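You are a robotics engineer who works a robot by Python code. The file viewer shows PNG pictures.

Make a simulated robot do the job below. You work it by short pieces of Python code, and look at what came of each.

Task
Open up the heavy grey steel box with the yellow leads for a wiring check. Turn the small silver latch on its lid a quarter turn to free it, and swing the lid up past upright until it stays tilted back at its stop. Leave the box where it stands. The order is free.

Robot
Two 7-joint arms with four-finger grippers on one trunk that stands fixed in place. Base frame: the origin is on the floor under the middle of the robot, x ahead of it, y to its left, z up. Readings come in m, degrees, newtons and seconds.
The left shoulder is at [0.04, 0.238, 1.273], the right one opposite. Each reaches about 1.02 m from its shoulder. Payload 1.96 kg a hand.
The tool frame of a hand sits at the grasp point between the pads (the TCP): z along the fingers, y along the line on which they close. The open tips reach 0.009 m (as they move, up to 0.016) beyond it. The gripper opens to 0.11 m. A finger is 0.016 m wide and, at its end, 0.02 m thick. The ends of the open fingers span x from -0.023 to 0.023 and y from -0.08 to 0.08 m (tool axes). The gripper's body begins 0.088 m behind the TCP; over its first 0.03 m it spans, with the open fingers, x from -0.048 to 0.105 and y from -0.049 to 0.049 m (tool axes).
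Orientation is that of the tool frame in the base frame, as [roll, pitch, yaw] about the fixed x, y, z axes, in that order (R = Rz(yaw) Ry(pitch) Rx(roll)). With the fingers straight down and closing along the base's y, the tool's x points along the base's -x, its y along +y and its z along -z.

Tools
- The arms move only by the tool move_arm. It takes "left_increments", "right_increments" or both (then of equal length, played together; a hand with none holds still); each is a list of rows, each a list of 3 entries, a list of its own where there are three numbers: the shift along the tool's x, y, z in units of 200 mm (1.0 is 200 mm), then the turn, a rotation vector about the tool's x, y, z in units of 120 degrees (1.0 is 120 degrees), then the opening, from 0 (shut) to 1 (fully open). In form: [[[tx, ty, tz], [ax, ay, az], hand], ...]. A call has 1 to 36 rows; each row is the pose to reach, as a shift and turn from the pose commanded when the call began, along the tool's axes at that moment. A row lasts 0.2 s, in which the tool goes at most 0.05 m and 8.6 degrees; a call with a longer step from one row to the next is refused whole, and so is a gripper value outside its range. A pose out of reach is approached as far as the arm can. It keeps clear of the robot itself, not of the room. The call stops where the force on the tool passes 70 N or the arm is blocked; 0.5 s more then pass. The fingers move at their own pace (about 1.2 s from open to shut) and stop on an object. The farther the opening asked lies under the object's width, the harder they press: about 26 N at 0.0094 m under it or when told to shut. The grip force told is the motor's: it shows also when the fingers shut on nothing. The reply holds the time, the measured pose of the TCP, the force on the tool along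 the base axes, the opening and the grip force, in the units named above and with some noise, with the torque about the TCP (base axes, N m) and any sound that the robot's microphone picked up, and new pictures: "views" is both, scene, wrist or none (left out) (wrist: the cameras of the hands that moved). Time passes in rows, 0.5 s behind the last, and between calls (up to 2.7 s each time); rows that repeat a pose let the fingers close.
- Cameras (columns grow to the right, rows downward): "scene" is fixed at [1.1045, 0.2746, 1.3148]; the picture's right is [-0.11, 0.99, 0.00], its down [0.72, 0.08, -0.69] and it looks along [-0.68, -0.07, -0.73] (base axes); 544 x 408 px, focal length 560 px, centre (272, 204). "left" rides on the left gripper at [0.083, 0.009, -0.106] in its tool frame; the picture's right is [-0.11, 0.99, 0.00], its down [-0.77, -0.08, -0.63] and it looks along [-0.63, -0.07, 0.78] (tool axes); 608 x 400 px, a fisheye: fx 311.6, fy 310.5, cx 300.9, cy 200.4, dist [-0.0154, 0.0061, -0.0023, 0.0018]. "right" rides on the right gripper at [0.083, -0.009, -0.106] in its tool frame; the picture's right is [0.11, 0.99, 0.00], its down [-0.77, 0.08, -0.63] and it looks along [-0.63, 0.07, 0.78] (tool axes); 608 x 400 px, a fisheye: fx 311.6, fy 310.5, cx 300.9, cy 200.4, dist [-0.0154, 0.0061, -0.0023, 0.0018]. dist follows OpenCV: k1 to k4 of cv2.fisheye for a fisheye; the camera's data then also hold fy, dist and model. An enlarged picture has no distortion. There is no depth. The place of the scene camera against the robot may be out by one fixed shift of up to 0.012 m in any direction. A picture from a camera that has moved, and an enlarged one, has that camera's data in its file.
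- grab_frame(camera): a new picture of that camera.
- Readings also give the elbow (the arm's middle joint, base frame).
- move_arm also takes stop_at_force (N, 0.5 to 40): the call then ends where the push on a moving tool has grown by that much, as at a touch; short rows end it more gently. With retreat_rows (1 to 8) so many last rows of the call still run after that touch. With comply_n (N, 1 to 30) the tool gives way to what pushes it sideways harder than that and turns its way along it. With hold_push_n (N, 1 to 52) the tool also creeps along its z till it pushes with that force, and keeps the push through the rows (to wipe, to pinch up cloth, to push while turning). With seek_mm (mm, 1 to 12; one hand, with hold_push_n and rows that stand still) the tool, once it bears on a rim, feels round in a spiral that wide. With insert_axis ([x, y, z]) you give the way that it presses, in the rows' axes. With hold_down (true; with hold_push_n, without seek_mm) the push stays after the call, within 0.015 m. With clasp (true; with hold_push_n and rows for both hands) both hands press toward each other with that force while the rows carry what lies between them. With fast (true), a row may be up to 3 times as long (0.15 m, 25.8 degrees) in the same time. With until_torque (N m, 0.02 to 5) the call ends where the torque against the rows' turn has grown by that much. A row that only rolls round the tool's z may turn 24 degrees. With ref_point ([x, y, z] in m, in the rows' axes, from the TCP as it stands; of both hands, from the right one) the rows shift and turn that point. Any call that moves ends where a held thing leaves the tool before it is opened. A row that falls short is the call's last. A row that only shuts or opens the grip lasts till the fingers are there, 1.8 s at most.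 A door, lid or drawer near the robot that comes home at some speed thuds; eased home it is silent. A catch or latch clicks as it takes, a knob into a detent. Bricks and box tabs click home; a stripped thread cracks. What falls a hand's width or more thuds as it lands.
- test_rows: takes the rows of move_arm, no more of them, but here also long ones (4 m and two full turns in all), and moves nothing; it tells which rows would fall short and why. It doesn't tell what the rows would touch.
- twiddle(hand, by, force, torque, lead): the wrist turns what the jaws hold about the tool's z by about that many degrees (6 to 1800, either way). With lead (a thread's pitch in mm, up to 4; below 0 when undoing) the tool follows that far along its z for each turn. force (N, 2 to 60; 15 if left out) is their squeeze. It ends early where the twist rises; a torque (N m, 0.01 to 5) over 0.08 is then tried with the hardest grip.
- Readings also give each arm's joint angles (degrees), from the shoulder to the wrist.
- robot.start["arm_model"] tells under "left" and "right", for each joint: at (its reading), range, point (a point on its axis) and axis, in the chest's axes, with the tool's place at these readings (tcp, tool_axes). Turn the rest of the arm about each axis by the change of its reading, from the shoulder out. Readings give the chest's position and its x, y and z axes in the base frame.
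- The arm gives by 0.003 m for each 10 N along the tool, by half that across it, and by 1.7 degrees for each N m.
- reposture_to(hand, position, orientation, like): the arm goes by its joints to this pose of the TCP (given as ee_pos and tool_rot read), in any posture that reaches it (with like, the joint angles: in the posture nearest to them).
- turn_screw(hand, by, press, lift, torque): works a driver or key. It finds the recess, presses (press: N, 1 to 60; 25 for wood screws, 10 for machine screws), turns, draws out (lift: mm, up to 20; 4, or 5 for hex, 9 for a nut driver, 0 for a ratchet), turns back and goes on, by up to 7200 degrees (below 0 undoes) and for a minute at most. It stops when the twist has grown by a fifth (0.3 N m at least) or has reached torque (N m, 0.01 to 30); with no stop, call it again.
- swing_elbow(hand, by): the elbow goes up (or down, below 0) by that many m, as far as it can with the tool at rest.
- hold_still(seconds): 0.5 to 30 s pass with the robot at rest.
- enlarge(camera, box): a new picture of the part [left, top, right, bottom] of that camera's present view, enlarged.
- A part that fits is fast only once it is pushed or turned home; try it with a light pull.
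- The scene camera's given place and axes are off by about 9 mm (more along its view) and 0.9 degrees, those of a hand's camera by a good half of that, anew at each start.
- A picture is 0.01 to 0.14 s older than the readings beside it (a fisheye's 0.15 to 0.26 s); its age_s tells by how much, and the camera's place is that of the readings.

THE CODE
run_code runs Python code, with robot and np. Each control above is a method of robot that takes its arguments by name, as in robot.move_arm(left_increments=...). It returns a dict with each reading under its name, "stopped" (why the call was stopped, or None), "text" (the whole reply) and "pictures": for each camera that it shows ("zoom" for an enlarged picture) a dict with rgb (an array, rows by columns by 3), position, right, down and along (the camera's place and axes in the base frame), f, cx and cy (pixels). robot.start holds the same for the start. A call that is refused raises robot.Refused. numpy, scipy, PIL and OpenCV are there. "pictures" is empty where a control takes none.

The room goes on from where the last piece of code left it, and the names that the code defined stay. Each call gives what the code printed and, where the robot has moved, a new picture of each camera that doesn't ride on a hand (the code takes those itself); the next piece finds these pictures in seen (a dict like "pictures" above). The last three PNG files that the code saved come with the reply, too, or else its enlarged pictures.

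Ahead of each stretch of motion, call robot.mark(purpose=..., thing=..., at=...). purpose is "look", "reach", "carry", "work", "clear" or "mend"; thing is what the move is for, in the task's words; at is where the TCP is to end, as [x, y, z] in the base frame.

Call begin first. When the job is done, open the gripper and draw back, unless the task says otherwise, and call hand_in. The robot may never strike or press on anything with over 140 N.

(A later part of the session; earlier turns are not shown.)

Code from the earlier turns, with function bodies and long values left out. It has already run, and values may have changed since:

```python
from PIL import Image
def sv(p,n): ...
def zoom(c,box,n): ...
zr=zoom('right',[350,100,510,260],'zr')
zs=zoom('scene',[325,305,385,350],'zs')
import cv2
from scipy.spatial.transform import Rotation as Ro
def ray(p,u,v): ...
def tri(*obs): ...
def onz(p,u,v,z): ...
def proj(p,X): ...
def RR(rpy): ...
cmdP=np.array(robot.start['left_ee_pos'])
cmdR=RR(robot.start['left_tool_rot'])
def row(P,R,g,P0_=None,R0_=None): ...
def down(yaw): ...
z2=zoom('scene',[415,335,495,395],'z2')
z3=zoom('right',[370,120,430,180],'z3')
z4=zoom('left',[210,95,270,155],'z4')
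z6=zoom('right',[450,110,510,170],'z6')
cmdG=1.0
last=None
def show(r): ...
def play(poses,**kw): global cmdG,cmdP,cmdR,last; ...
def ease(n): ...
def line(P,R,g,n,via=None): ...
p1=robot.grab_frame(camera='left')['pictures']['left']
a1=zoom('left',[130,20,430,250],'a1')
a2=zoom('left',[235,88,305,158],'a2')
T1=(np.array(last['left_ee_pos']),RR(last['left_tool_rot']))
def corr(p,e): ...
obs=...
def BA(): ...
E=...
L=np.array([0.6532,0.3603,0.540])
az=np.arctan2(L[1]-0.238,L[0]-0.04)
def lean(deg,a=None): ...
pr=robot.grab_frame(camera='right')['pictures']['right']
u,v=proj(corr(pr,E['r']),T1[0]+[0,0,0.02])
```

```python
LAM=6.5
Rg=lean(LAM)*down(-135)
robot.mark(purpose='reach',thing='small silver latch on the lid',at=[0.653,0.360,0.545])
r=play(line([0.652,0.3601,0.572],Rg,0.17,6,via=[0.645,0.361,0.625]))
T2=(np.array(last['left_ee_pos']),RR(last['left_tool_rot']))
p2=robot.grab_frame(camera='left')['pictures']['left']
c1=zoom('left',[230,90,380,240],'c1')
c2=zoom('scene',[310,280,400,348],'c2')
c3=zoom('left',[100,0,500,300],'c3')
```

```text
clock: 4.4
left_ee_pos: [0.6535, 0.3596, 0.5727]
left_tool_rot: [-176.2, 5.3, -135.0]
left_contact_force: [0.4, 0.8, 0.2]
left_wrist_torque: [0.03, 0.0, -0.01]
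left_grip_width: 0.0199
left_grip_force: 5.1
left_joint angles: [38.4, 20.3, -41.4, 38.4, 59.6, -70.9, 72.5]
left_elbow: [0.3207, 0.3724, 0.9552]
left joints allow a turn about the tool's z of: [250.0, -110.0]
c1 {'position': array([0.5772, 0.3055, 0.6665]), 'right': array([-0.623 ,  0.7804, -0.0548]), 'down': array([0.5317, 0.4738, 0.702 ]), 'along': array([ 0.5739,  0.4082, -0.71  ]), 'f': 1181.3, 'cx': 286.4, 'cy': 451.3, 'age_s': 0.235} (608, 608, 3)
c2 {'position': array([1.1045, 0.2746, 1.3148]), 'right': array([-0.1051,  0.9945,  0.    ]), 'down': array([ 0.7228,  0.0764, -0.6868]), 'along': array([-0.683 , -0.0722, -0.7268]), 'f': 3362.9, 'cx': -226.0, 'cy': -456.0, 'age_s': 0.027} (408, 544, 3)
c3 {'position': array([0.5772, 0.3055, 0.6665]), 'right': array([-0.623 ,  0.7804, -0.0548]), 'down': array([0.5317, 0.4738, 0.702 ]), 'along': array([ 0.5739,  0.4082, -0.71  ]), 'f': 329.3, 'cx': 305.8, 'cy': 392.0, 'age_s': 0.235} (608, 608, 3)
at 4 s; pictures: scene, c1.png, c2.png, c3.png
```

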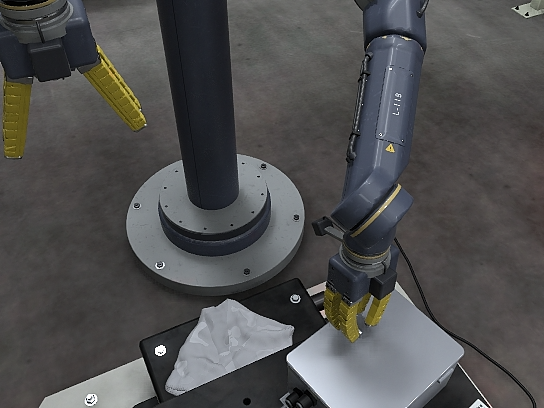

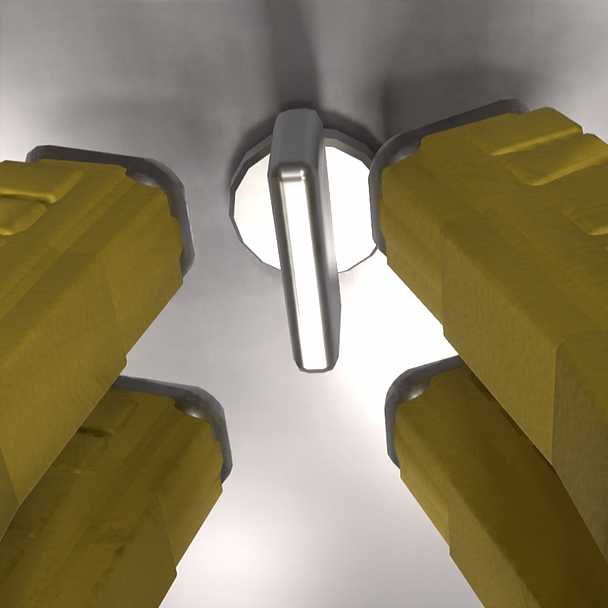

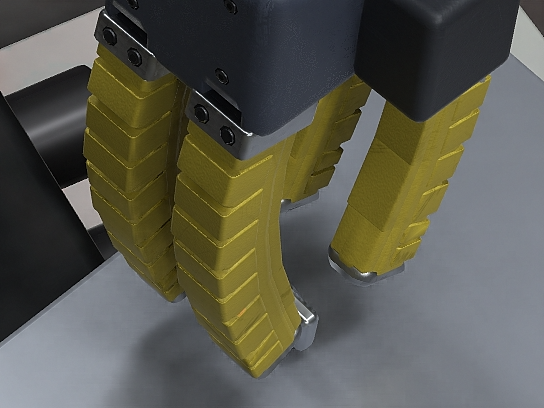

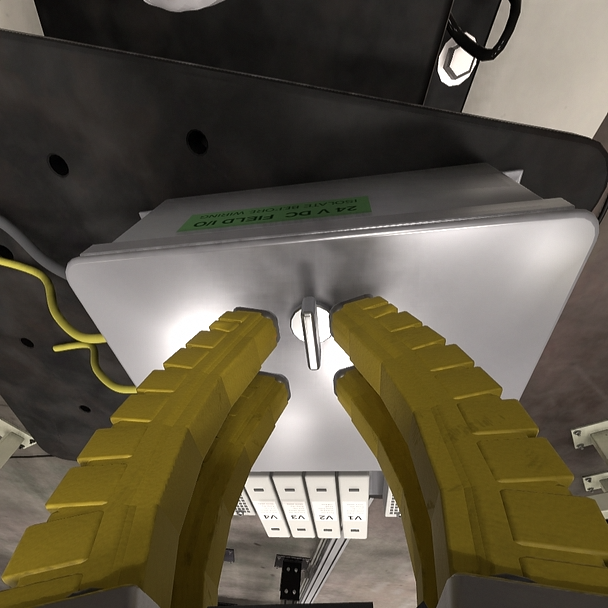

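```python
obs['L1'].append(('l',c1,291,174)); obs['L2'].append(('l',c1,316,369))
obs['H1'].append(('l',c3,197,142)); obs['H2'].append(('l',c3,59,165)); obs['F1'].append(('l',c3,523,170))
obs['A'].append(('l',c3,607,209)); obs['B'].append(('l',c3,59,259))
obs['bolt'].append(('l',c3,457,62))
obs['disc']=[('s',zs,258,241),('l',a2,318,283),('l',c1,306,203)]
E,Xs=BA()
for n in obs: print(n,[np.round((proj(corr(p,E[c]),Xs[n])-[u,v])/p['f']*1000,1) for c,p,u,v in obs[n]])
pp=corr(c1,E['l'])
for zz in (0.004,0.008,0.012):
  for u,v in ((186,190),(194,258),(369,175),(373,245),(224,402),(232,470),(386,388),(388,455)):
    o,d=ray(pp,u,v);o=T2[1].inv().apply(o-T2[0]);d=T2[1].inv().apply(d)
    print((u,v),o+d*(zz-o[2])/d[2])
for n in ('L1','L2','disc'): print(n,T2[1].inv().apply(Xs[n]-T2[0]))
# inner corner of far +y finger from two cameras
X,e=tri((corr(c2,E['s']),345,272),(pp,387,440));print(T2[1].inv().apply(X-T2[0]),e)
print(robot.grab_frame(camera='left')['text'])
```

```text
cost 50.60368334742886 58
l [0.0001 0.0076 0.0011] [-0.0699 -0.2412 -0.1606]
r [ 0.0011 -0.002  -0.0048] [ 0.2741  0.2423 -0.0369]
s [ 0.0021  0.0051 -0.0037] [-0.6354  0.3579  0.4691]
H1 [0.6598 0.2657 0.4196] [0.0019 0.0015 0.003 ]
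H2 [0.7304 0.1984 0.4196] [0.0021 0.0017 0.003 ]
F1 [0.543  0.4322 0.4213] [0.0018 0.0018 0.0029]
L1 [0.6428 0.35   0.5522] [0.0017 0.0015 0.0022]
L2 [0.6636 0.3709 0.5522] [0.0017 0.0015 0.0022]
bolt [0.4793 0.433  0.0562] [0.0024 0.0025 0.0069]
A [0.5473 0.4133 0.5316] [0.0018 0.0016 0.0022]
B [0.7038 0.2549 0.5314] [0.0018 0.0015 0.0022]
C [0.6677 0.5342 0.5316] [0.002  0.0019 0.0022]
D [0.8272 0.374  0.532 ] [0.0023 0.002  0.0023]
disc [0.6534 0.3601 0.5358] [0.0019 0.0016 0.0027]
H1 [array([0.3, 1.3]), array([-1.1, -0.1]), array([0.1, 1.6]), array([ 0.3, -1.4])]
H2 [array([0.1, 0.2]), array([1.1, 0.3]), array([-0.8, -0.2])]
F1 [array([-0.6, -0.6]), array([ 0.8, -0.9]), array([-0. ,  1.2]), array([-0.2, -0.2])]
L1 [array([-0.5, -0.5]), array([-0.1,  0. ]), array([-1.7,  2.1]), array([ 1.1, -1.2])]
L2 [array([ 0.2, -0.5]), array([-1.8,  0.1]), array([-0.4,  2.3]), array([ 0.7, -1.3])]
bolt [array([-4.7, -2.8]), array([5.3, 5.1]), array([ 2. , -0.1])]
A [array([ 0.7, -0.1]), array([-2.6, -1.9]), array([ 1.6, -1.7]), array([-1.2, -0.8]), array([0.5, 1.6])]
B [array([-2.8, -0.5]), array([1.9, 0.8]), array([0. , 2.4]), array([-0.1, -1.2])]
C [array([0.8, 0.1]), array([-0.3, -1.2]), array([-0.3,  0.6])]
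D [array([ 3.1, -3.6]), array([-3.4,  0.7])]
disc [array([-0.6,  0.6]), array([-3.2,  0.8]), array([ 2.2, -0.4])]
(186, 190) [ 0.0226 -0.0082  0.004 ]
(194, 258) [ 0.0147 -0.0086  0.004 ]
(369, 175) [0.0223 0.0105 0.004 ]
(373, 245) [0.0142 0.0104 0.004 ]
(224, 402) [-0.0046 -0.0081  0.004 ]
(232, 470) [-0.015  -0.0086  0.004 ]
(386, 388) [-0.0046  0.0108  0.004 ]
(388, 455) [-0.0146  0.0105  0.004 ]
(186, 190) [ 0.0206 -0.0088  0.008 ]
(194, 258) [ 0.0124 -0.0092  0.008 ]
(369, 175) [0.0203 0.0106 0.008 ]
(373, 245) [0.012  0.0105 0.008 ]
(224, 402) [-0.0075 -0.0087  0.008 ]
(232, 470) [-0.0183 -0.0092  0.008 ]
(386, 388) [-0.0075  0.0109  0.008 ]
(388, 455) [-0.0179  0.0106  0.008 ]
(186, 190) [ 0.0187 -0.0094  0.012 ]
(194, 258) [ 0.0102 -0.0098  0.012 ]
(369, 175) [0.0184 0.0107 0.012 ]
(373, 245) [0.0097 0.0106 0.012 ]
(224, 402) [-0.0105 -0.0093  0.012 ]
(232, 470) [-0.0216 -0.0098  0.012 ]
(386, 388) [-0.0104  0.011   0.012 ]
(388, 455) [-0.0212  0.0107  0.012 ]
L1 [0.0162 0.0021 0.019 ]
L2 [-0.0132  0.0023  0.0217]
disc [0.0031 0.0029 0.0367]
[-0.0153  0.0107  0.0078] [0.0001 0.0001]
taken
at 4 s; pictures: none, as the robot has not moved
```

```python
Pg=np.array([0.6523,0.3607,0.5520])
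robot.mark(purpose='reach',thing='small silver latch on the lid',at=Pg.tolist())
poses=line(Pg,Rg,0.17,4)+[(Pg,Rg,0.0)]
r=play(poses,stop_at_force=6)
T3=(np.array(last['left_ee_pos']),RR(last['left_tool_rot']))
d1=zoom('left',[230,90,380,240],'d1')
d2=zoom('scene',[310,290,400,358],'d2')
```

```text
clock: 6.4
left_ee_pos: [0.6544, 0.3613, 0.552]
left_tool_rot: [-176.2, 5.3, -135.0]
left_contact_force: [-0.5, -0.3, 1.0]
left_wrist_torque: [-0.01, 0.0, -0.01]
left_grip_width: 0.0044
left_grip_force: 24.7
left_joint angles: [40.2, 17.5, -41.5, 29.5, 58.8, -65.2, 66.7]
left_elbow: [0.3368, 0.3493, 0.9618]
left joints allow a turn about the tool's z of: [240.0, -110.0]
d1 {'position': array([0.5767, 0.3068, 0.6474]), 'right': array([-0.6234,  0.7799, -0.0557]), 'down': array([0.5304, 0.4742, 0.7027]), 'along': array([ 0.5745,  0.4086, -0.7093]), 'f': 1181.3, 'cx': 286.4, 'cy': 451.3, 'age_s': 0.213} (608, 608, 3)
d2 {'position': array([1.1045, 0.2746, 1.3148]), 'right': array([-0.1051,  0.9945,  0.    ]), 'down': array([ 0.7228,  0.0764, -0.6868]), 'along': array([-0.683 , -0.0722, -0.7268]), 'f': 3362.9, 'cx': -226.0, 'cy': -516.0, 'age_s': 0.038} (408, 544, 3)
at 6 s; pictures: scene, d1.png, d2.png
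```

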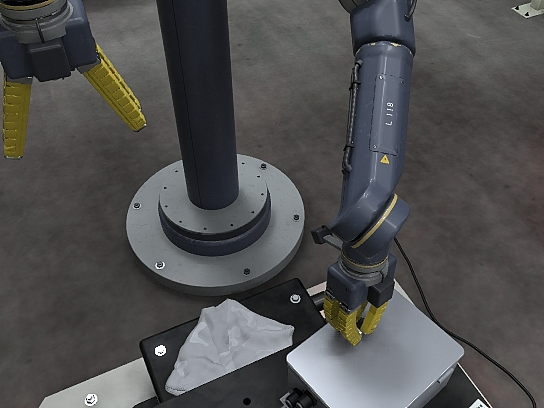

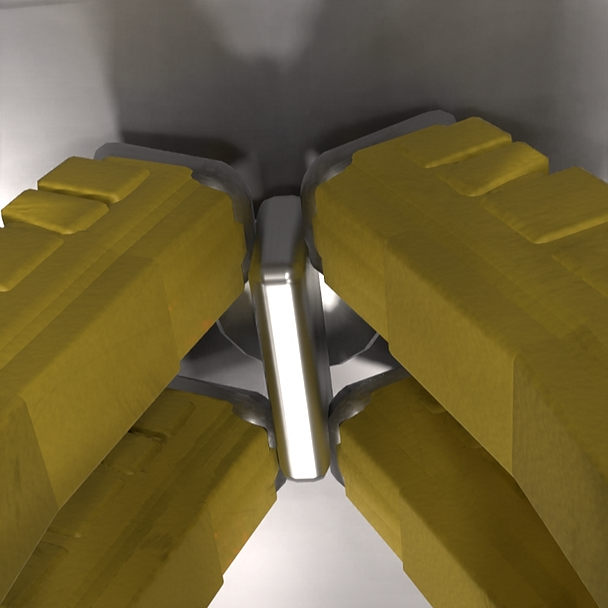

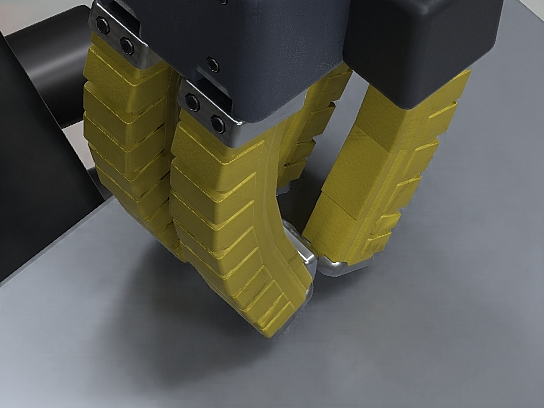

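```python
robot.mark(purpose='work',thing='small silver latch on the lid',at=Pg.tolist())
angs=[2,5,9,14,20,27,34,41,48,55,62,69,76,82,87,90,91]
r=play([(Pg,lean(LAM)*down(-135+a),0.0) for a in angs],until_torque=0.22)
d1=zoom('left',[230,90,380,240],'d1')
d2=zoom('scene',[280,270,480,408],'d2')
d3=zoom('left',[100,0,500,300],'d3')
```

```text
clock: 10.5
left_ee_pos: [0.6569, 0.3589, 0.5532]
left_tool_rot: [-174.5, -3.4, -44.8]
left_contact_force: [1.2, -0.4, 0.2]
left_wrist_torque: [0.03, 0.11, -0.15]
left_grip_width: 0.0053
left_grip_force: 25.0
left_joint angles: [39.2, 15.3, -30.9, 29.0, 50.5, -67.5, 155.4]
left_elbow: [0.3322, 0.3414, 0.9573]
left joints allow a turn about the tool's z of: [330.0, -20.0]
stopped in row 17 (left hand): the torque grew by the amount asked; the commanded pose is now the measured one
d1 {'position': array([0.6974, 0.2929, 0.6625]), 'right': array([-0.7673, -0.6333, -0.1011]), 'down': array([-0.5593,  0.5838,  0.5885]), 'along': array([-0.3136,  0.5081, -0.8022]), 'f': 1181.3, 'cx': 286.4, 'cy': 451.3, 'age_s': 0.211} (608, 608, 3)
d2 {'position': array([1.1045, 0.2746, 1.3148]), 'right': array([-0.1051,  0.9945,  0.    ]), 'down': array([ 0.7228,  0.0764, -0.6868]), 'along': array([-0.683 , -0.0722, -0.7268]), 'f': 1524.5, 'cx': -21.8, 'cy': -146.9, 'age_s': 0.036} (408, 544, 3)
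d3 {'position': array([0.6974, 0.2929, 0.6625]), 'right': array([-0.7673, -0.6333, -0.1011]), 'down': array([-0.5593,  0.5838,  0.5885]), 'along': array([-0.3136,  0.5081, -0.8022]), 'f': 329.3, 'cx': 305.8, 'cy': 392.0, 'age_s': 0.211} (608, 608, 3)
at 11 s; pictures: scene, d1.png, d2.png, d3.png
```

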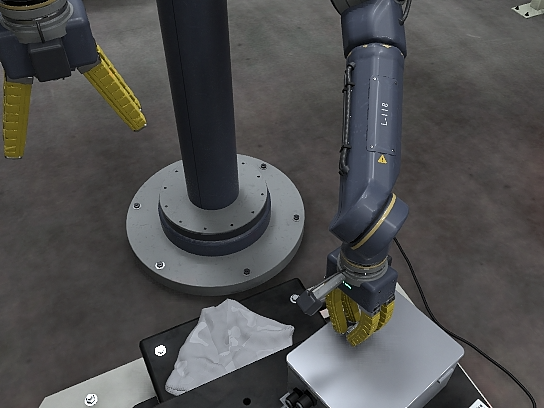

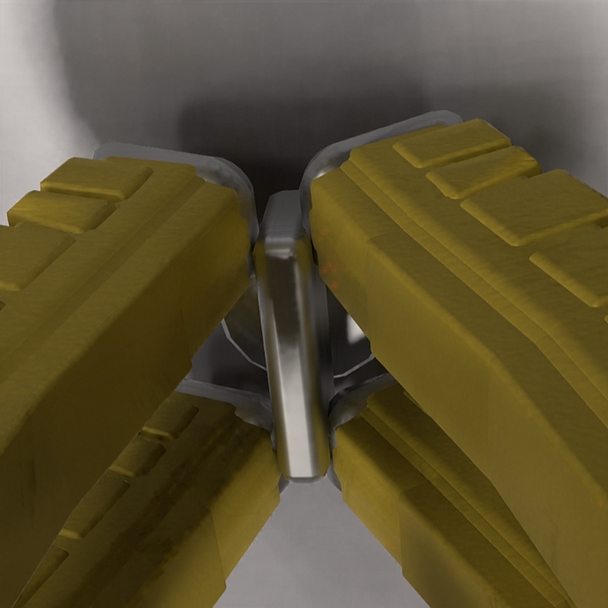

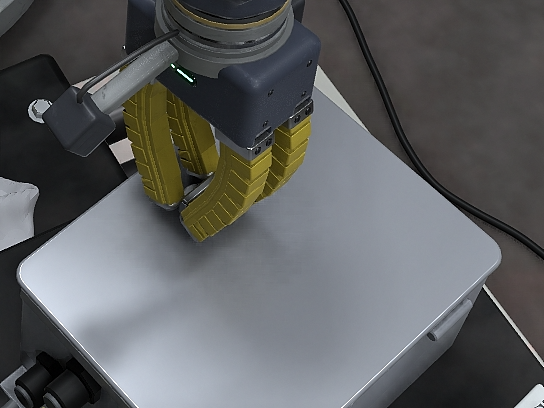

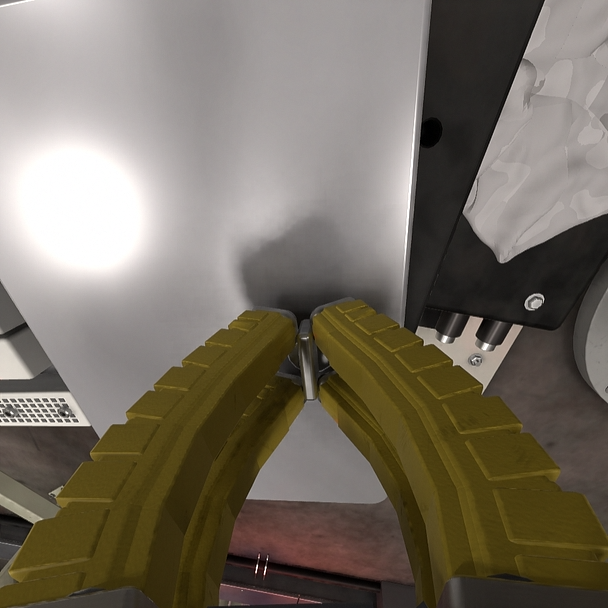

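```python
obs['S1t']=[('r',z3,277,386),('l',c3,80,254),('l',a1,83,249)]
obs['S1b']=[('r',z3,266,359),('l',c3,93,245),('l',a1,90,243)]
obs['S2t']=[('r',z6,388,342),('l',c3,574,208),('l',z4,237,303)]
obs['S2b']=[('r',z6,367,324),('l',c3,563,198),('l',z4,246,288)]
obs['G1b']=[('r',z3,340,253),('l',c3,192,215),('l',a1,185,219)]
obs['G1t']=[('r',z3,367,305),('l',c3,177,231),('l',a1,172,233)]
obs['G2b']=[('r',zr,333,175),('l',c3,369,196),('l',a1,358,198),('l',z4,55,323)]
obs['G2t']=[('r',z6,50,354),('l',c3,372,212),('l',a1,358,212),('l',z4,43,364)]
E,Xs=BA()
ya=np.radians(44.7)
nv=np.array([np.cos(ya),np.sin(ya),0]); tv=np.array([-np.sin(ya),np.cos(ya),0]); zv=np.array([0,0,1.])
O=(Xs['L1']+Xs['L2'])/2; O[2]=0
def loc(X): return np.array([(X-O)@nv,(X-O)@tv,X[2]])
for n in obs: print(n,loc(Xs[n]),[np.round((proj(corr(p,E[c]),Xs[n])-[u,v])/p['f']*1000,1) for c,p,u,v in obs[n]] if n[0] in 'SG' else '')
for zz in (0.528,0.525,0.522,0.519): print('hinge',loc(onz(corr(z2,E['s']),162,318,zz)))
zt=Xs['A'][2]
print('front edge d3',[loc(onz(corr(d3,E['l']),u,v,zt-0.002)) for u,v in ((431,5),(417,200),(409,320))])
print('wall foot',[loc(onz(corr(c3,E['l']),u,v,Xs['H1'][2])) for u,v in ((165,201),(485,163))])
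Image.fromarray(d3['rgb'][280:608,280:608]).resize((984,984),Image.BICUBIC).save('f1.png')
Image.fromarray(p1['rgb'][80:400,300:600]).resize((900,960),Image.BICUBIC).save('f2.png')
```

```text
cost 64.28183226871975 86
l [-0.0005  0.0086  0.0013] [-0.1031 -0.2633 -0.1349]
r [ 0.0008 -0.0017 -0.0053] [0.2291 0.2052 0.0152]
s [ 0.002   0.0049 -0.0039] [-0.6636  0.3604  0.478 ]
H1 [0.661  0.2658 0.4203] [0.0018 0.0015 0.0027]
H2 [0.7315 0.1985 0.4202] [0.002  0.0017 0.0027]
F1 [0.5443 0.4321 0.4224] [0.0017 0.0017 0.0027]
L1 [0.6437 0.3499 0.5533] [0.0016 0.0014 0.002 ]
L2 [0.6645 0.3708 0.5532] [0.0016 0.0015 0.002 ]
bolt [0.4809 0.4331 0.0579] [0.0022 0.0024 0.0067]
A [0.5485 0.4132 0.5324] [0.0017 0.0015 0.002 ]
B [0.7047 0.255  0.5322] [0.0017 0.0015 0.002 ]
C [0.6687 0.5338 0.5325] [0.0018 0.0018 0.002 ]
D [0.8281 0.3735 0.5329] [0.0023 0.002  0.002 ]
disc [0.6544 0.3601 0.5367] [0.0018 0.0015 0.0026]
S1t [0.697  0.2616 0.5309] [0.0019 0.0015 0.0023]
S1b [0.6979 0.2613 0.5194] [0.0019 0.0015 0.0024]
S2t [0.5553 0.4051 0.5302] [0.0017 0.0017 0.0022]
S2b [0.5546 0.4046 0.5209] [0.0017 0.0017 0.0023]
G1b [0.6788 0.2871 0.47  ] [0.0019 0.0015 0.003 ]
G1t [0.679  0.2872 0.4956] [0.0019 0.0015 0.0028]
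G2b [0.608  0.3576 0.4712] [0.0017 0.0015 0.0028]
G2t [0.6094 0.359  0.4918] [0.0016 0.0015 0.0027]
H1 [-0.0616 -0.072   0.4203] 
H2 [-0.0588 -0.1694  0.4202] 
F1 [-0.0276  0.1282  0.4224] 
L1 [-0.0147 -0.0001  0.5533] 
L2 [0.0147 0.0001 0.5532] 
bolt [-0.072   0.1735  0.0579] 
A [-0.0379  0.1118  0.5324] 
B [-0.0382 -0.1105  0.5322] 
C [0.1324 0.113  0.5325] 
D [ 0.133  -0.113   0.5329] 
disc [-0.     -0.0004  0.5367] 
S1t [-0.039  -0.1004  0.5309] [array([ 0.9, -1.9]), array([ 0. , -0.9]), array([-0.5,  2.3])]
S1b [-0.0386 -0.1012  0.5194] [array([-1.1,  0.2]), array([-1.8, -0.8]), array([3.4, 1.3])]
S2t [-0.0388  0.1013  0.5302] [array([0.9, 0.8]), array([-0.2, -0.1]), array([-0. , -0.6])]
S2b [-0.0396  0.1014  0.5209] [array([2.2, 0.3]), array([-0.5,  0.7]), array([-1.4, -3.3])]
G1b [-0.034  -0.0694  0.47  ] [array([-0.1,  1.1]), array([ 0.7, -0.4]), array([-0.9,  0.1])]
G1t [-0.0338 -0.0695  0.4956] [array([ 0.2, -0.4]), array([0.7, 0.5]), array([-1.1, -0.7])]
G2b [-0.0347  0.0305  0.4712] [array([-0.5, -0.2]), array([-0.2, -0.7]), array([0.9, 1.1]), array([-0.6,  0.6])]
G2t [-0.0327  0.0305  0.4918] [array([-2. , -2.1]), array([0.2, 0.1]), array([1.8, 0.3]), array([-2.4,  1.7])]
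hinge [0.136  0.0432 0.528 ]
hinge [0.1355 0.0448 0.525 ]
hinge [0.135  0.0464 0.522 ]
hinge [0.1345 0.048  0.519 ]
front edge d3 [array([-0.038 , -0.1002,  0.5304]), array([-0.0391, -0.0543,  0.5304]), array([-0.0404, -0.0093,  0.5304])]
wall foot [array([-0.0315, -0.1062,  0.4203]), array([-0.033 ,  0.1053,  0.4203])]
at 11 s; pictures: f1.png, f2.png
```

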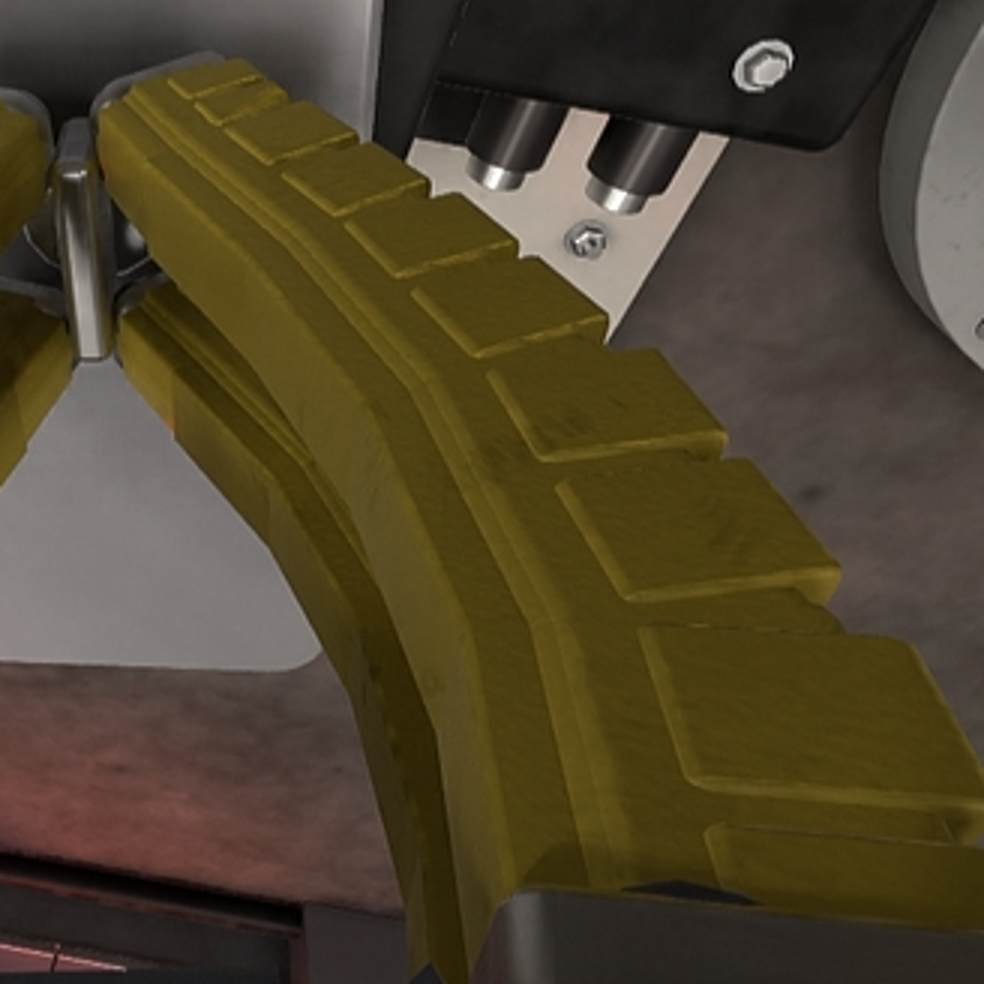

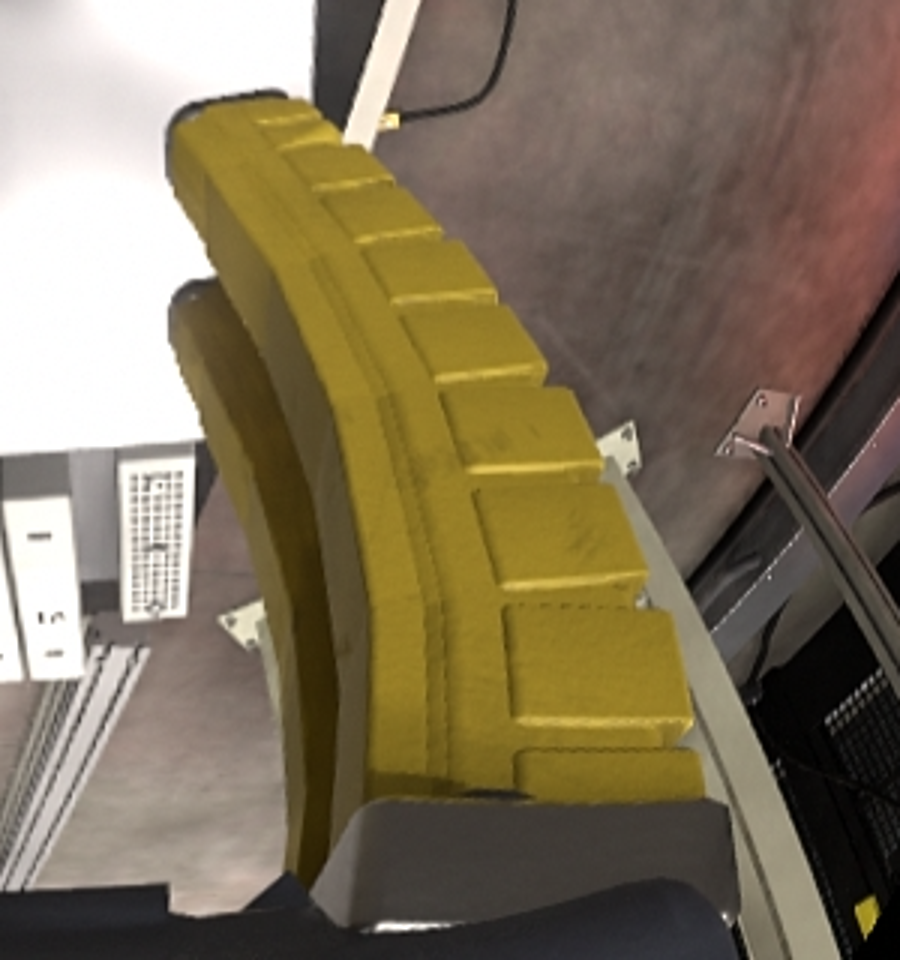

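```python
T4=(np.array(last['left_ee_pos']),RR(last['left_tool_rot']))
def toolpt(p,T,u,v,x):
    o,d=ray(corr(p,E['l']),u,v)
    M=np.array([p['right'],p['down'],p['along']]).T
    o=np.array([0.083,0.009,-0.106])+T[1].inv().apply(M@E['l'][:3]);d=T[1].inv().apply(d)
    return o+d*(x-o[0])/d[0]
for x in (0.023,0.025):
  print('closed inner',[toolpt(d3,T4,280+u/3,280+v/3,x)[1:] for u,v in ((95,100),(165,155),(270,250),(370,400),(465,620),(505,880))])
  print('closed outer',[toolpt(d3,T4,280+u/3,280+v/3,x)[1:] for u,v in ((215,50),(355,130),(515,235),(725,425),(840,565),(980,800))])
  print('47 inner',[toolpt(p1,T1,300+u/3,80+v/3,x)[1:] for u,v in ((175,110),(215,172),(275,262),(330,400),(370,600),(368,780))])
  print('47 outer',[toolpt(p1,T1,300+u/3,80+v/3,x)[1:] for u,v in ((285,90),(392,178),(495,292),(602,462),(648,575),(692,715))])
```

```text
closed inner [array([ 0.0037, -0.0011]), array([ 0.0111, -0.0159]), array([ 0.0195, -0.0352]), array([ 0.024 , -0.0558]), array([ 0.0253, -0.0752]), array([ 0.0229, -0.0898])]
closed outer [array([0.0191, 0.0098]), array([ 0.0316, -0.0142]), array([ 0.0411, -0.0361]), array([ 0.0471, -0.0609]), array([ 0.0479, -0.0729]), array([ 0.0465, -0.087 ])]
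47 inner [array([0.0247, 0.0048]), array([ 0.0267, -0.0136]), array([ 0.0292, -0.0334]), array([ 0.0292, -0.0544]), array([ 0.0271, -0.0749]), array([ 0.0238, -0.0884])]
47 outer [array([0.0414, 0.0097]), array([ 0.0478, -0.0174]), array([ 0.0508, -0.0412]), array([ 0.0511, -0.0652]), array([ 0.0497, -0.077 ]), array([ 0.048 , -0.0891])]
closed inner [array([ 0.0039, -0.0052]), array([ 0.011 , -0.0195]), array([ 0.0191, -0.038 ]), array([ 0.0233, -0.0579]), array([ 0.0246, -0.0766]), array([ 0.0223, -0.0906])]
closed outer [array([0.0187, 0.0053]), array([ 0.0307, -0.0179]), array([ 0.0398, -0.0389]), array([ 0.0456, -0.0627]), array([ 0.0464, -0.0743]), array([ 0.045 , -0.0879])]
47 inner [array([0.0241, 0.0004]), array([ 0.0259, -0.0173]), array([ 0.0284, -0.0364]), array([ 0.0284, -0.0565]), array([ 0.0263, -0.0763]), array([ 0.0232, -0.0892])]
47 outer [array([0.0401, 0.0051]), array([ 0.0462, -0.0209]), array([ 0.0492, -0.0438]), array([ 0.0494, -0.0669]), array([ 0.0481, -0.0782]), array([ 0.0465, -0.0899])]
at 11 s; pictures: none, as the robot has not moved
```

```python
from PIL import ImageDraw
FC=np.array([(0.0229,-0.09),(0.0253,-0.075),(0.024,-0.056),(0.0195,-0.035),(0.0111,-0.015),(0.0025,0.002),(0.004,0.0055),(0.019,0.013),(0.0316,-0.013),(0.041,-0.036),(0.047,-0.061),(0.0465,-0.087)])
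F47=np.array([(0.0238,-0.089),(0.0271,-0.075),(0.0292,-0.054),(0.0292,-0.033),(0.0267,-0.0125),(0.0238,0.009),(0.0262,0.012),(0.042,0.0145),(0.0478,-0.017),(0.0508,-0.041),(0.051,-0.065),(0.048,-0.089)])
def fing(w): return FC+(F47-FC)*(w-0.005)/0.0426
def ax2(psi):
    a=np.radians(psi); return np.array([-np.cos(a),-np.sin(a)]),np.array([np.sin(a),-np.cos(a)])
def fpoly(p,psi,w,s):
    y,zz=ax2(psi);F=fing(w);return np.array(p)+np.outer(s*F[:,0],y)+np.outer(F[:,1],zz)
H=np.array([0.135,0.526])
LID=np.array([(0.002,0.0064),(0.173,0.0064),(0.174,0.0045),(0.174,-0.006),(0.172,-0.006),(0.172,0.002),(0.002,0.002)])
def uv(th):
    a=np.radians(th);return np.array([-np.cos(a),np.sin(a)]),np.array([np.sin(a),np.cos(a)])
def lidpoly(th):
    u,v=uv(th);return H+np.outer(LID[:,0],u)+np.outer(LID[:,1],v)
def W3(p,t): return O+p[0]*nv+t*tv+np.array([0,0,p[1]])
def Rpsi(psi):
    y,zz=ax2(psi);Y=y[0]*nv+y[1]*zv;Z=zz[0]*nv+zz[1]*zv
    return Ro.from_matrix(np.array([np.cross(Y,Z),Y,Z]).T)
def tcp_from_hook(h,psi,w):
    y,zz=ax2(psi);c=(fing(w)[5]+fing(w)[6])/2;return np.array(h)-c[0]*y-c[1]*zz
def dense(P):
    Q=np.vstack([P,P[:1]]);return np.vstack([np.linspace(Q[i],Q[i+1],max(2,int(np.linalg.norm(Q[i+1]-Q[i])/0.001))) for i in range(len(P))])
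def hit(A,B):
    c=(A*1e4).astype(np.float32);lo,hi=A.min(0),A.max(0)
    D=dense(B);D=D[((D>=lo)&(D<=hi)).all(1)]
    return any(cv2.pointPolygonTest(c,(float(q[0]*1e4),float(q[1]*1e4)),False)>0 for q in D)
def free(p,psi,w,th):
    A,B=fpoly(p,psi,w,1),fpoly(p,psi,w,-1)
    ths=np.arange(th-15,th+15,0.5)
    a=[t for t in ths if hit(A,lidpoly(t))];b=[t for t in ths if hit(B,lidpoly(t))]
    return (max(a) if a else None,min(b) if b else None)
SH=np.array([0.04,0.2383,1.273])
def wr(P,R): return np.linalg.norm(P-0.228*R.apply([0,0,1])-SH)
TT=0.07
def swing(th):
    psi=np.interp(th,[0,10,30,60,85,95,105,112,120,130],[55,55,48,32,20,19,22,29,41,60])
    w=np.interp(th,[0,15,60,130],[0.038,0.036,0.022,0.022])
    u,v=uv(th);y,zz=ax2(psi)
    gam=90-psi-th
    # lid point that lies midway between the finger tips
    uu=np.interp(gam,[-70,-35,0,25],[0.160,0.160,0.158,0.155]); vv=np.interp(gam,[-70,-35,0,25],[0.008,0.005,0.001,0.004])
    m=H+uu*u+vv*v
    return m-fing(w)[5,1]*zz,psi,w
im=Image.new('RGB',(1200,1000),'white');dr=ImageDraw.Draw(im)
def px(P): return [(float((q[0]+0.15)*2800),float((0.82-q[1])*2800)) for q in P]
dr.polygon(px([(-0.034,0.42),(-0.034,0.528),(0.13,0.528),(0.13,0.42)]),outline='black')
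rows=[]
ph=tcp_from_hook([-0.0345,0.514],55,0.038);print('hook tcp',ph,wr(W3(ph,TT),Rpsi(55)))
for s in (1,-1): dr.polygon(px(fpoly(ph,55,0.038,s)),outline='green')
dr.polygon(px(lidpoly(0)),fill='gray')
rows=[row(W3([-0.005,0.57],0.02),Rpsi(12),0.3),row(W3([-0.04,0.565],0.06),Rpsi(40),0.34),row(W3(ph,TT),Rpsi(55),0.34)]
for th in (10,20,30,45,60,75,85,95,100,105,110,115,120,125):
    p,psi,w=swing(th);print(th,p,psi,round(w,3),free(p,psi,w,th),round(wr(W3(p,TT),Rpsi(psi)),4))
    rows.append(row(W3(p,TT),Rpsi(psi),w/0.11))
    if th in (30,60,95,120):
        dr.polygon(px(lidpoly(th)),fill='gray')
        for s in (1,-1): dr.polygon(px(fpoly(p,psi,w,s)),outline='red' if th in (30,95) else 'blue')
im.save('plan.png')
print(robot.test_rows(left_increments=rows)['text'])
```

```text
hook tcp [-0.0303  0.5356] 0.7327417104336094
10 [-0.0229  0.561 ] 55.0 0.037 (np.float64(8.5), np.float64(16.0)) 0.7151
20 [-0.0156  0.5866] 51.5 0.034 (np.float64(18.0), np.float64(25.5)) 0.6928
30 [-0.0041  0.6106] 48.0 0.031 (np.float64(27.5), np.float64(34.5)) 0.6763
45 [0.0213 0.6427] 40.0 0.027 (np.float64(42.0), np.float64(48.5)) 0.6641
60 [0.0545 0.6676] 32.0 0.022 (np.float64(57.0), np.float64(62.5)) 0.6734
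75 [0.094  0.6841] 24.8 0.022 (np.float64(71.0), np.float64(77.5)) 0.702
85 [0.1222 0.689 ] 20.0 0.022 (np.float64(81.0), np.float64(87.5)) 0.7304
95 [0.1511 0.689 ] 19.0 0.022 (np.float64(91.5), np.float64(97.5)) 0.7553
100 [0.1655 0.687 ] 20.5 0.022 (np.float64(97.0), np.float64(102.0)) 0.7643
105 [0.1796 0.6837] 22.0 0.022 (np.float64(103.0), np.float64(107.0)) 0.7738
110 [0.1932 0.6786] 27.0 0.022 (np.float64(109.0), np.float64(112.0)) 0.7768
115 [0.2063 0.672 ] 33.5 0.022 (np.float64(115.0), np.float64(116.5)) 0.7797
120 [0.2188 0.6642] 41.0 0.022 (np.float64(122.0), np.float64(121.0)) 0.7851
125 [0.2296 0.6555] 50.5 0.022 (np.float64(130.0), np.float64(124.5)) 0.7942
left hand would fall short: row 3, 17 (row 3: joint 7 at its end (1 is at the shoulder); short by 0.003 m and 1.0 degrees; no clear posture reaches the last pose from here)
at 11 s; pictures: scene, plan.png
```

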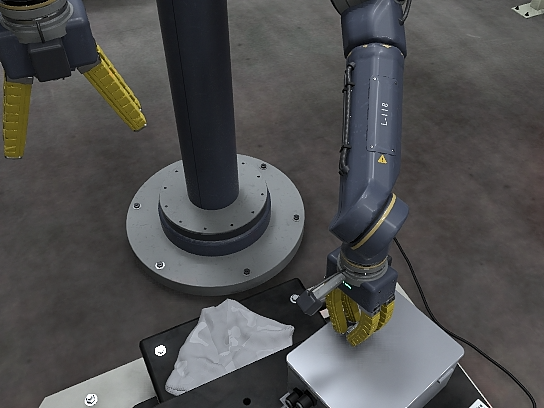

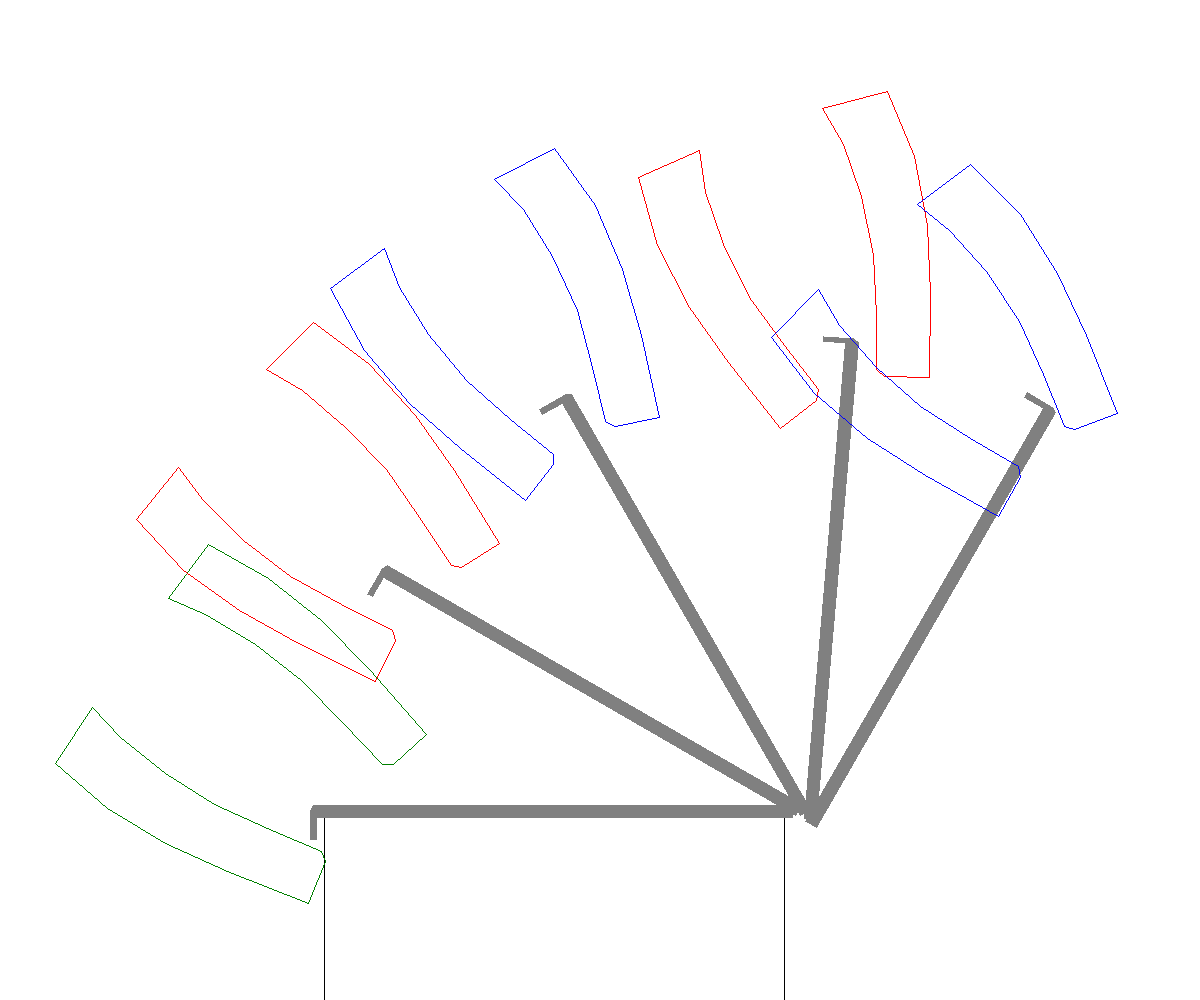

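```python
from scipy.interpolate import PchipInterpolator
print(loc(cmdP))
def path(keys):
    # keys: (row index, P, R, g); smooth through them from the commanded pose
    ks=[(0,cmdP,cmdR,cmdG)]+list(keys);t=[k[0] for k in ks]
    Y=np.array([np.r_[k[1],(ks[0][2].inv()*k[2]).as_rotvec(),k[3]] for k in ks])
    f=PchipInterpolator(t,Y)
    return [(f(i)[:3],ks[0][2]*Ro.from_rotvec(f(i)[3:6]),float(np.clip(f(i)[6],0,1))) for i in range(1,t[-1]+1)]
def approach(psi,TT,w=0.038):
    ph=tcp_from_hook([-0.043,0.5135],psi,w);g=(w-0.0013)/0.11
    l=loc(cmdP)
    return ph,path([(2,cmdP+[0,0,0.0005],cmdR,0.16),(4,W3([l[0],0.562],0.006),cmdR,0.24),(6,W3([-0.004,0.576],0.032),Rpsi(13),0.3),(9,W3([-0.033,0.568],TT-0.006),Rpsi(psi*0.68),g),(12,W3(ph+[-0.005,0.008],TT),Rpsi(psi-1),g),(14,W3(ph,TT),Rpsi(psi),g)])
for psi in (52,48,45):
  for TT in (0.055,0.07):
    ph,poses=approach(psi,TT)
    poses=poses+[(W3(ph+[0.011,0],TT),Rpsi(psi),0.33),(W3(ph+[0.011,0],TT),Rpsi(psi)*Ro.from_euler('z',-3,degrees=True),0.33)]
    print(psi,TT,robot.test_rows(left_increments=[row(*p) for p in poses])['text'])
```

```text
[ 0.001  -0.003   0.5532]
52 0.055 every row is in reach
52 0.07 every row is in reach
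48 0.055 every row is in reach
48 0.07 every row is in reach
45 0.055 every row is in reach
45 0.07 every row is in reach
at 11 s; pictures: scene
```

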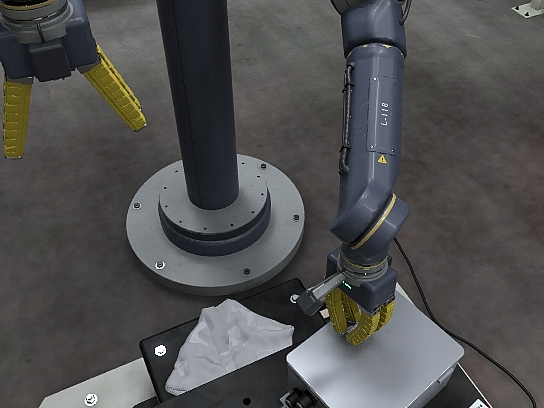

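```python
TT=0.068;PSI=50
def approach(psi,TT,w=0.038):
    ph=tcp_from_hook([-0.044,0.5135],psi,w);g=(w-0.0013)/0.11
    l=loc(cmdP)
    return ph,path([(1,cmdP,cmdR,0.16),(3,W3([l[0],0.565],0.006),cmdR,0.24),(5,W3([-0.005,0.578],0.032),Rpsi(13),0.3),(8,W3([-0.034,0.568],TT-0.006),Rpsi(psi*0.68),g),(11,W3(ph+[-0.003,0.008],TT),Rpsi(psi-1),g),(13,W3(ph,TT),Rpsi(psi),g)])
ph,poses=approach(PSI,TT)
WING=np.array([(-0.003,0.532),(-0.003,0.5535),(0.003,0.5535),(0.003,0.532)])
from scipy.spatial.distance import cdist
prev=(cmdP,cmdR)
for P,R,g in poses:
    l=loc(P);zz=R.apply([0,0,1]);psi=np.degrees(np.arctan2(zz@nv,-zz[2]));w=g*0.11+0.0013
    F=np.vstack([dense(fpoly(l[[0,2]],psi,w,s)) for s in (1,-1)])
    print(l,round(psi,1),round(w,3),'lid',round(cdist(F,dense(lidpoly(0))).min(),4),'wing',round(cdist(F,dense(WING)).min(),4),round(np.degrees((prev[1].inv()*R).magnitude()),1));prev=(P,R)
```

```text
[ 0.001  -0.003   0.5532] 5.5 0.019 lid 0.0048 wing 0.005 0.0
[ 0.0011 -0.0001  0.5576] 5.5 0.024 lid 0.0087 wing 0.0075 0.0
[0.001 0.006 0.565] 5.5 0.028 lid 0.0158 wing 0.0103 0.0
[-0.      0.0184  0.573 ] 8.1 0.031 lid 0.0222 wing 0.0153 3.1
[-0.005  0.032  0.578] 13.0 0.034 lid 0.0241 wing 0.0213 5.2
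[-0.0154  0.0431  0.5765] 19.3 0.036 lid 0.0201 wing 0.0204 6.3
[-0.0268  0.0547  0.5727] 27.0 0.037 lid 0.0181 wing 0.0194 7.8
[-0.034  0.062  0.568] 34.0 0.038 lid 0.0159 wing 0.0192 7.0
[-0.0374  0.0651  0.5605] 40.3 0.038 lid 0.0108 wing 0.0165 6.3
[-0.0399  0.0672  0.5505] 46.0 0.038 lid 0.0081 wing 0.0121 5.7
[-0.041   0.068   0.5427] 49.0 0.038 lid 0.0079 wing 0.008 3.0
[-0.0402  0.0682  0.5379] 49.7 0.038 lid 0.008 wing 0.0042 0.7
[-0.038   0.068   0.5347] 50.0 0.038 lid 0.0072 wing 0.0005 0.3
at 11 s; pictures: none, as the robot has not moved
```

```python
robot.mark(purpose='reach',thing='lid of the grey steel box (front edge)',at=W3(ph+[0.009,0],TT).tolist())
r=play(poses)
T5=(np.array(last['left_ee_pos']),RR(last['left_tool_rot']));print(loc(T5[0]),loc(cmdP))
e1=zoom('left',[220,70,420,270],'e1')
e2=zoom('scene',[280,250,480,400],'e2')
e3=zoom('left',[100,0,500,300],'e3')
```

```text
clock: 14.1
left_ee_pos: [0.5768, 0.3823, 0.5351]
left_tool_rot: [-129.9, -0.1, -44.8]
left_contact_force: [1.1, -0.3, -1.4]
left_wrist_torque: [0.0, -0.03, 0.03]
left_grip_width: 0.0377
left_grip_force: 3.9
left_joint angles: [10.5, -3.4, 11.3, 57.6, -47.5, -41.1, 172.8]
left_elbow: [0.1513, 0.2175, 0.8458]
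left joints allow a turn about the tool's z of: [360.0, -10.0]
[-0.0395  0.07    0.5351] [-0.038   0.068   0.5347]
e1 {'position': array([0.5748, 0.2621, 0.5957]), 'right': array([-0.5258, -0.3762, -0.7629]), 'down': array([-0.8506,  0.2404,  0.4676]), 'along': array([ 0.0074,  0.8948, -0.4463]), 'f': 849.5, 'cx': 241.2, 'cy': 403.1, 'age_s': 0.219} (608, 608, 3)
e2 {'position': array([1.1045, 0.2746, 1.3148]), 'right': array([-0.1051,  0.9945,  0.    ]), 'down': array([ 0.7228,  0.0764, -0.6868]), 'along': array([-0.683 , -0.0722, -0.7268]), 'f': 1524.5, 'cx': -21.8, 'cy': -125.1, 'age_s': 0.044} (408, 544, 3)
e3 {'position': array([0.5748, 0.2621, 0.5957]), 'right': array([-0.5258, -0.3762, -0.7629]), 'down': array([-0.8506,  0.2404,  0.4676]), 'along': array([ 0.0074,  0.8948, -0.4463]), 'f': 329.3, 'cx': 305.8, 'cy': 392.0, 'age_s': 0.219} (608, 608, 3)
at 14 s; pictures: scene, e1.png, e2.png, e3.png
```

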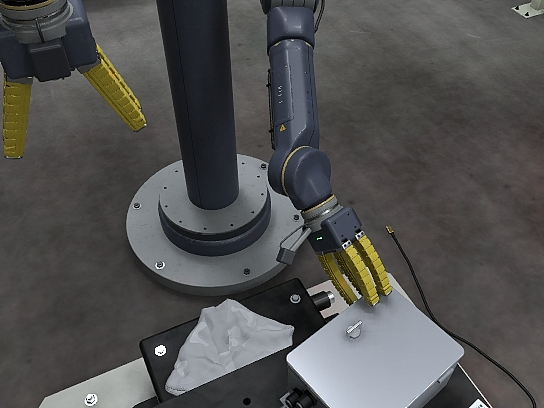

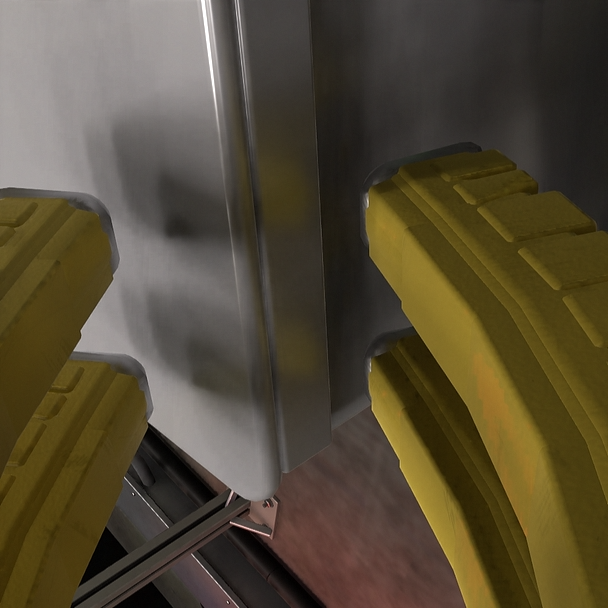

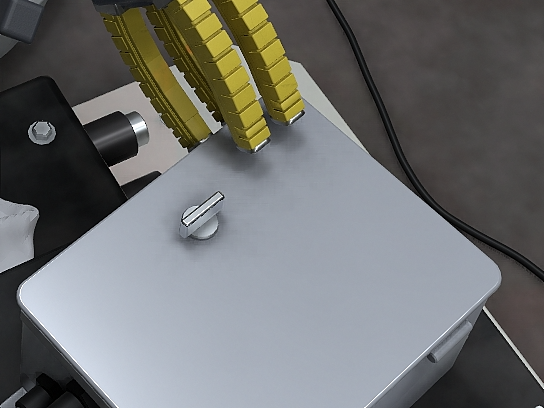

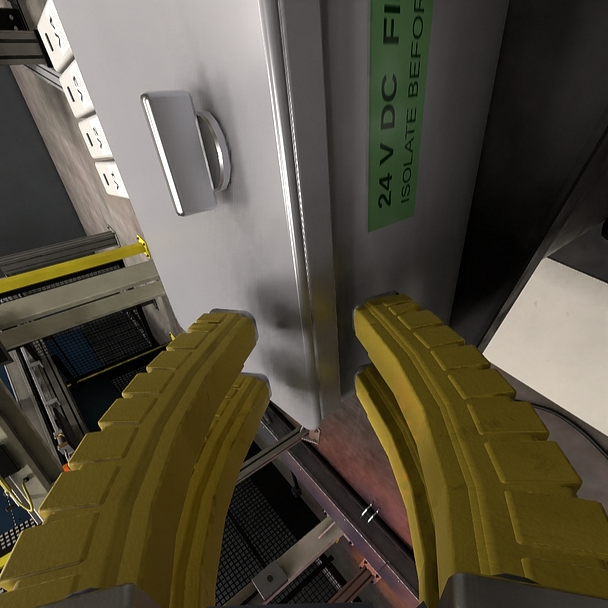

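```python
def onplane(p,u,v,ax,val):
    o,d=ray(p,u,v);k=(val-(o-O)@ax)/(d@ax);return loc(o+k*d)
q=corr(e1,E['l'])
print('skirt bottom',[onplane(q,u,v,nv,-0.039) for u,v in ((309,2),(320,220),(331,438))])
print('skirt top',[onplane(q,u,v,nv,-0.039) for u,v in ((240,2),(263,250),(284,472))])
print('finger',[onplane(q,u,v,tv,t) for u,v,t in ((361,215,0.055),(367,372,0.085))])
obs['G2t'].append(('l',e3,369,231));obs['G2b'].append(('l',e3,414,215));obs['S2b'].append(('l',e1,331,439));obs['S2t'].append(('l',e1,284,473))
Eold,Xold=E,Xs
E,Xs=BA()
for n in obs: print(n,loc(Xs[n]))
q=corr(e2,E['s']);a,b=onz(q,181,228,0.553),onz(q,222,194,0.553);print(loc(a),loc(b),np.degrees(np.arctan2(*(b-a)[[1,0]])))
```

```text
skirt bottom [array([-0.039 ,  0.0245,  0.5183]), array([-0.039 ,  0.0563,  0.5183]), array([-0.039 ,  0.1022,  0.5182])]
skirt top [array([-0.039 ,  0.0217,  0.5298]), array([-0.039 ,  0.0565,  0.5301]), array([-0.039 ,  0.1027,  0.5303])]
finger [array([-0.0446,  0.055 ,  0.5149]), array([-0.0453,  0.085 ,  0.5147])]
cost 88.9658227111436 94
l [-0.0013  0.0081  0.0019] [-0.1342 -0.3017 -0.232 ]
r [ 0.0003 -0.0016 -0.0053] [ 0.2175  0.1431 -0.0201]
s [ 0.0024  0.0046 -0.0043] [-0.6946  0.3037  0.5409]
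H1 [0.6619 0.265  0.4199] [0.0008 0.0009 0.0023]
H2 [0.7325 0.1978 0.4198] [0.0012 0.001  0.0023]
F1 [0.5452 0.4309 0.4222] [0.0006 0.0013 0.0022]
L1 [0.6442 0.3492 0.5531] [0.0007 0.0008 0.0015]
L2 [0.6649 0.3699 0.5531] [0.0008 0.0009 0.0015]
bolt [0.4823 0.4316 0.0578] [0.0014 0.0021 0.0064]
A [0.5493 0.4122 0.5321] [0.0004 0.001  0.0014]
B [0.7055 0.2544 0.5319] [0.0008 0.0008 0.0014]
C [0.6694 0.5329 0.5322] [0.0013 0.0015 0.0014]
D [0.8291 0.3727 0.5326] [0.0018 0.0016 0.0015]
disc [0.6549 0.3593 0.5364] [0.0011 0.001  0.0022]
S1t [0.6979 0.2609 0.5304] [0.0011 0.0009 0.0019]
S1b [0.6988 0.2606 0.5188] [0.0012 0.0009 0.002 ]
S2t [0.5561 0.4029 0.5319] [0.0004 0.0011 0.0013]
S2b [0.5553 0.4038 0.5201] [0.0005 0.0011 0.0014]
G1b [0.6797 0.2864 0.4694] [0.0011 0.0008 0.0027]
G1t [0.6799 0.2865 0.495 ] [0.0011 0.0008 0.0024]
G2b [0.6096 0.3571 0.4676] [0.0003 0.001  0.0017]
G2t [0.61   0.3574 0.4946] [0.0003 0.0009 0.0015]
H1 [-0.0615 -0.0732  0.4199]
H2 [-0.0586 -0.1707  0.4198]
F1 [-0.0278  0.1268  0.4222]
L1 [-0.0149 -0.001   0.5531]
L2 [ 0.0144 -0.0008  0.5531]
bolt [-0.0719  0.1715  0.0578]
A [-0.0381  0.1106  0.5321]
B [-0.0381 -0.1114  0.5319]
C [0.1323 0.1119 0.5322]
D [ 0.1331 -0.1143  0.5326]
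disc [-0.0001 -0.0013  0.5364]
S1t [-0.0388 -0.1015  0.5304]
S1b [-0.0384 -0.1023  0.5188]
S2t [-0.0397  0.0992  0.5319]
S2b [-0.0397  0.1004  0.5201]
G1b [-0.0338 -0.0705  0.4694]
G1t [-0.0336 -0.0706  0.495 ]
G2b [-0.034   0.029   0.4676]
G2t [-0.0334  0.029   0.4946]
[ 0.0014 -0.0192  0.553 ] [0.0006 0.0141 0.553 ] 136.00941651113925
at 14 s; pictures: none, as the robot has not moved
```

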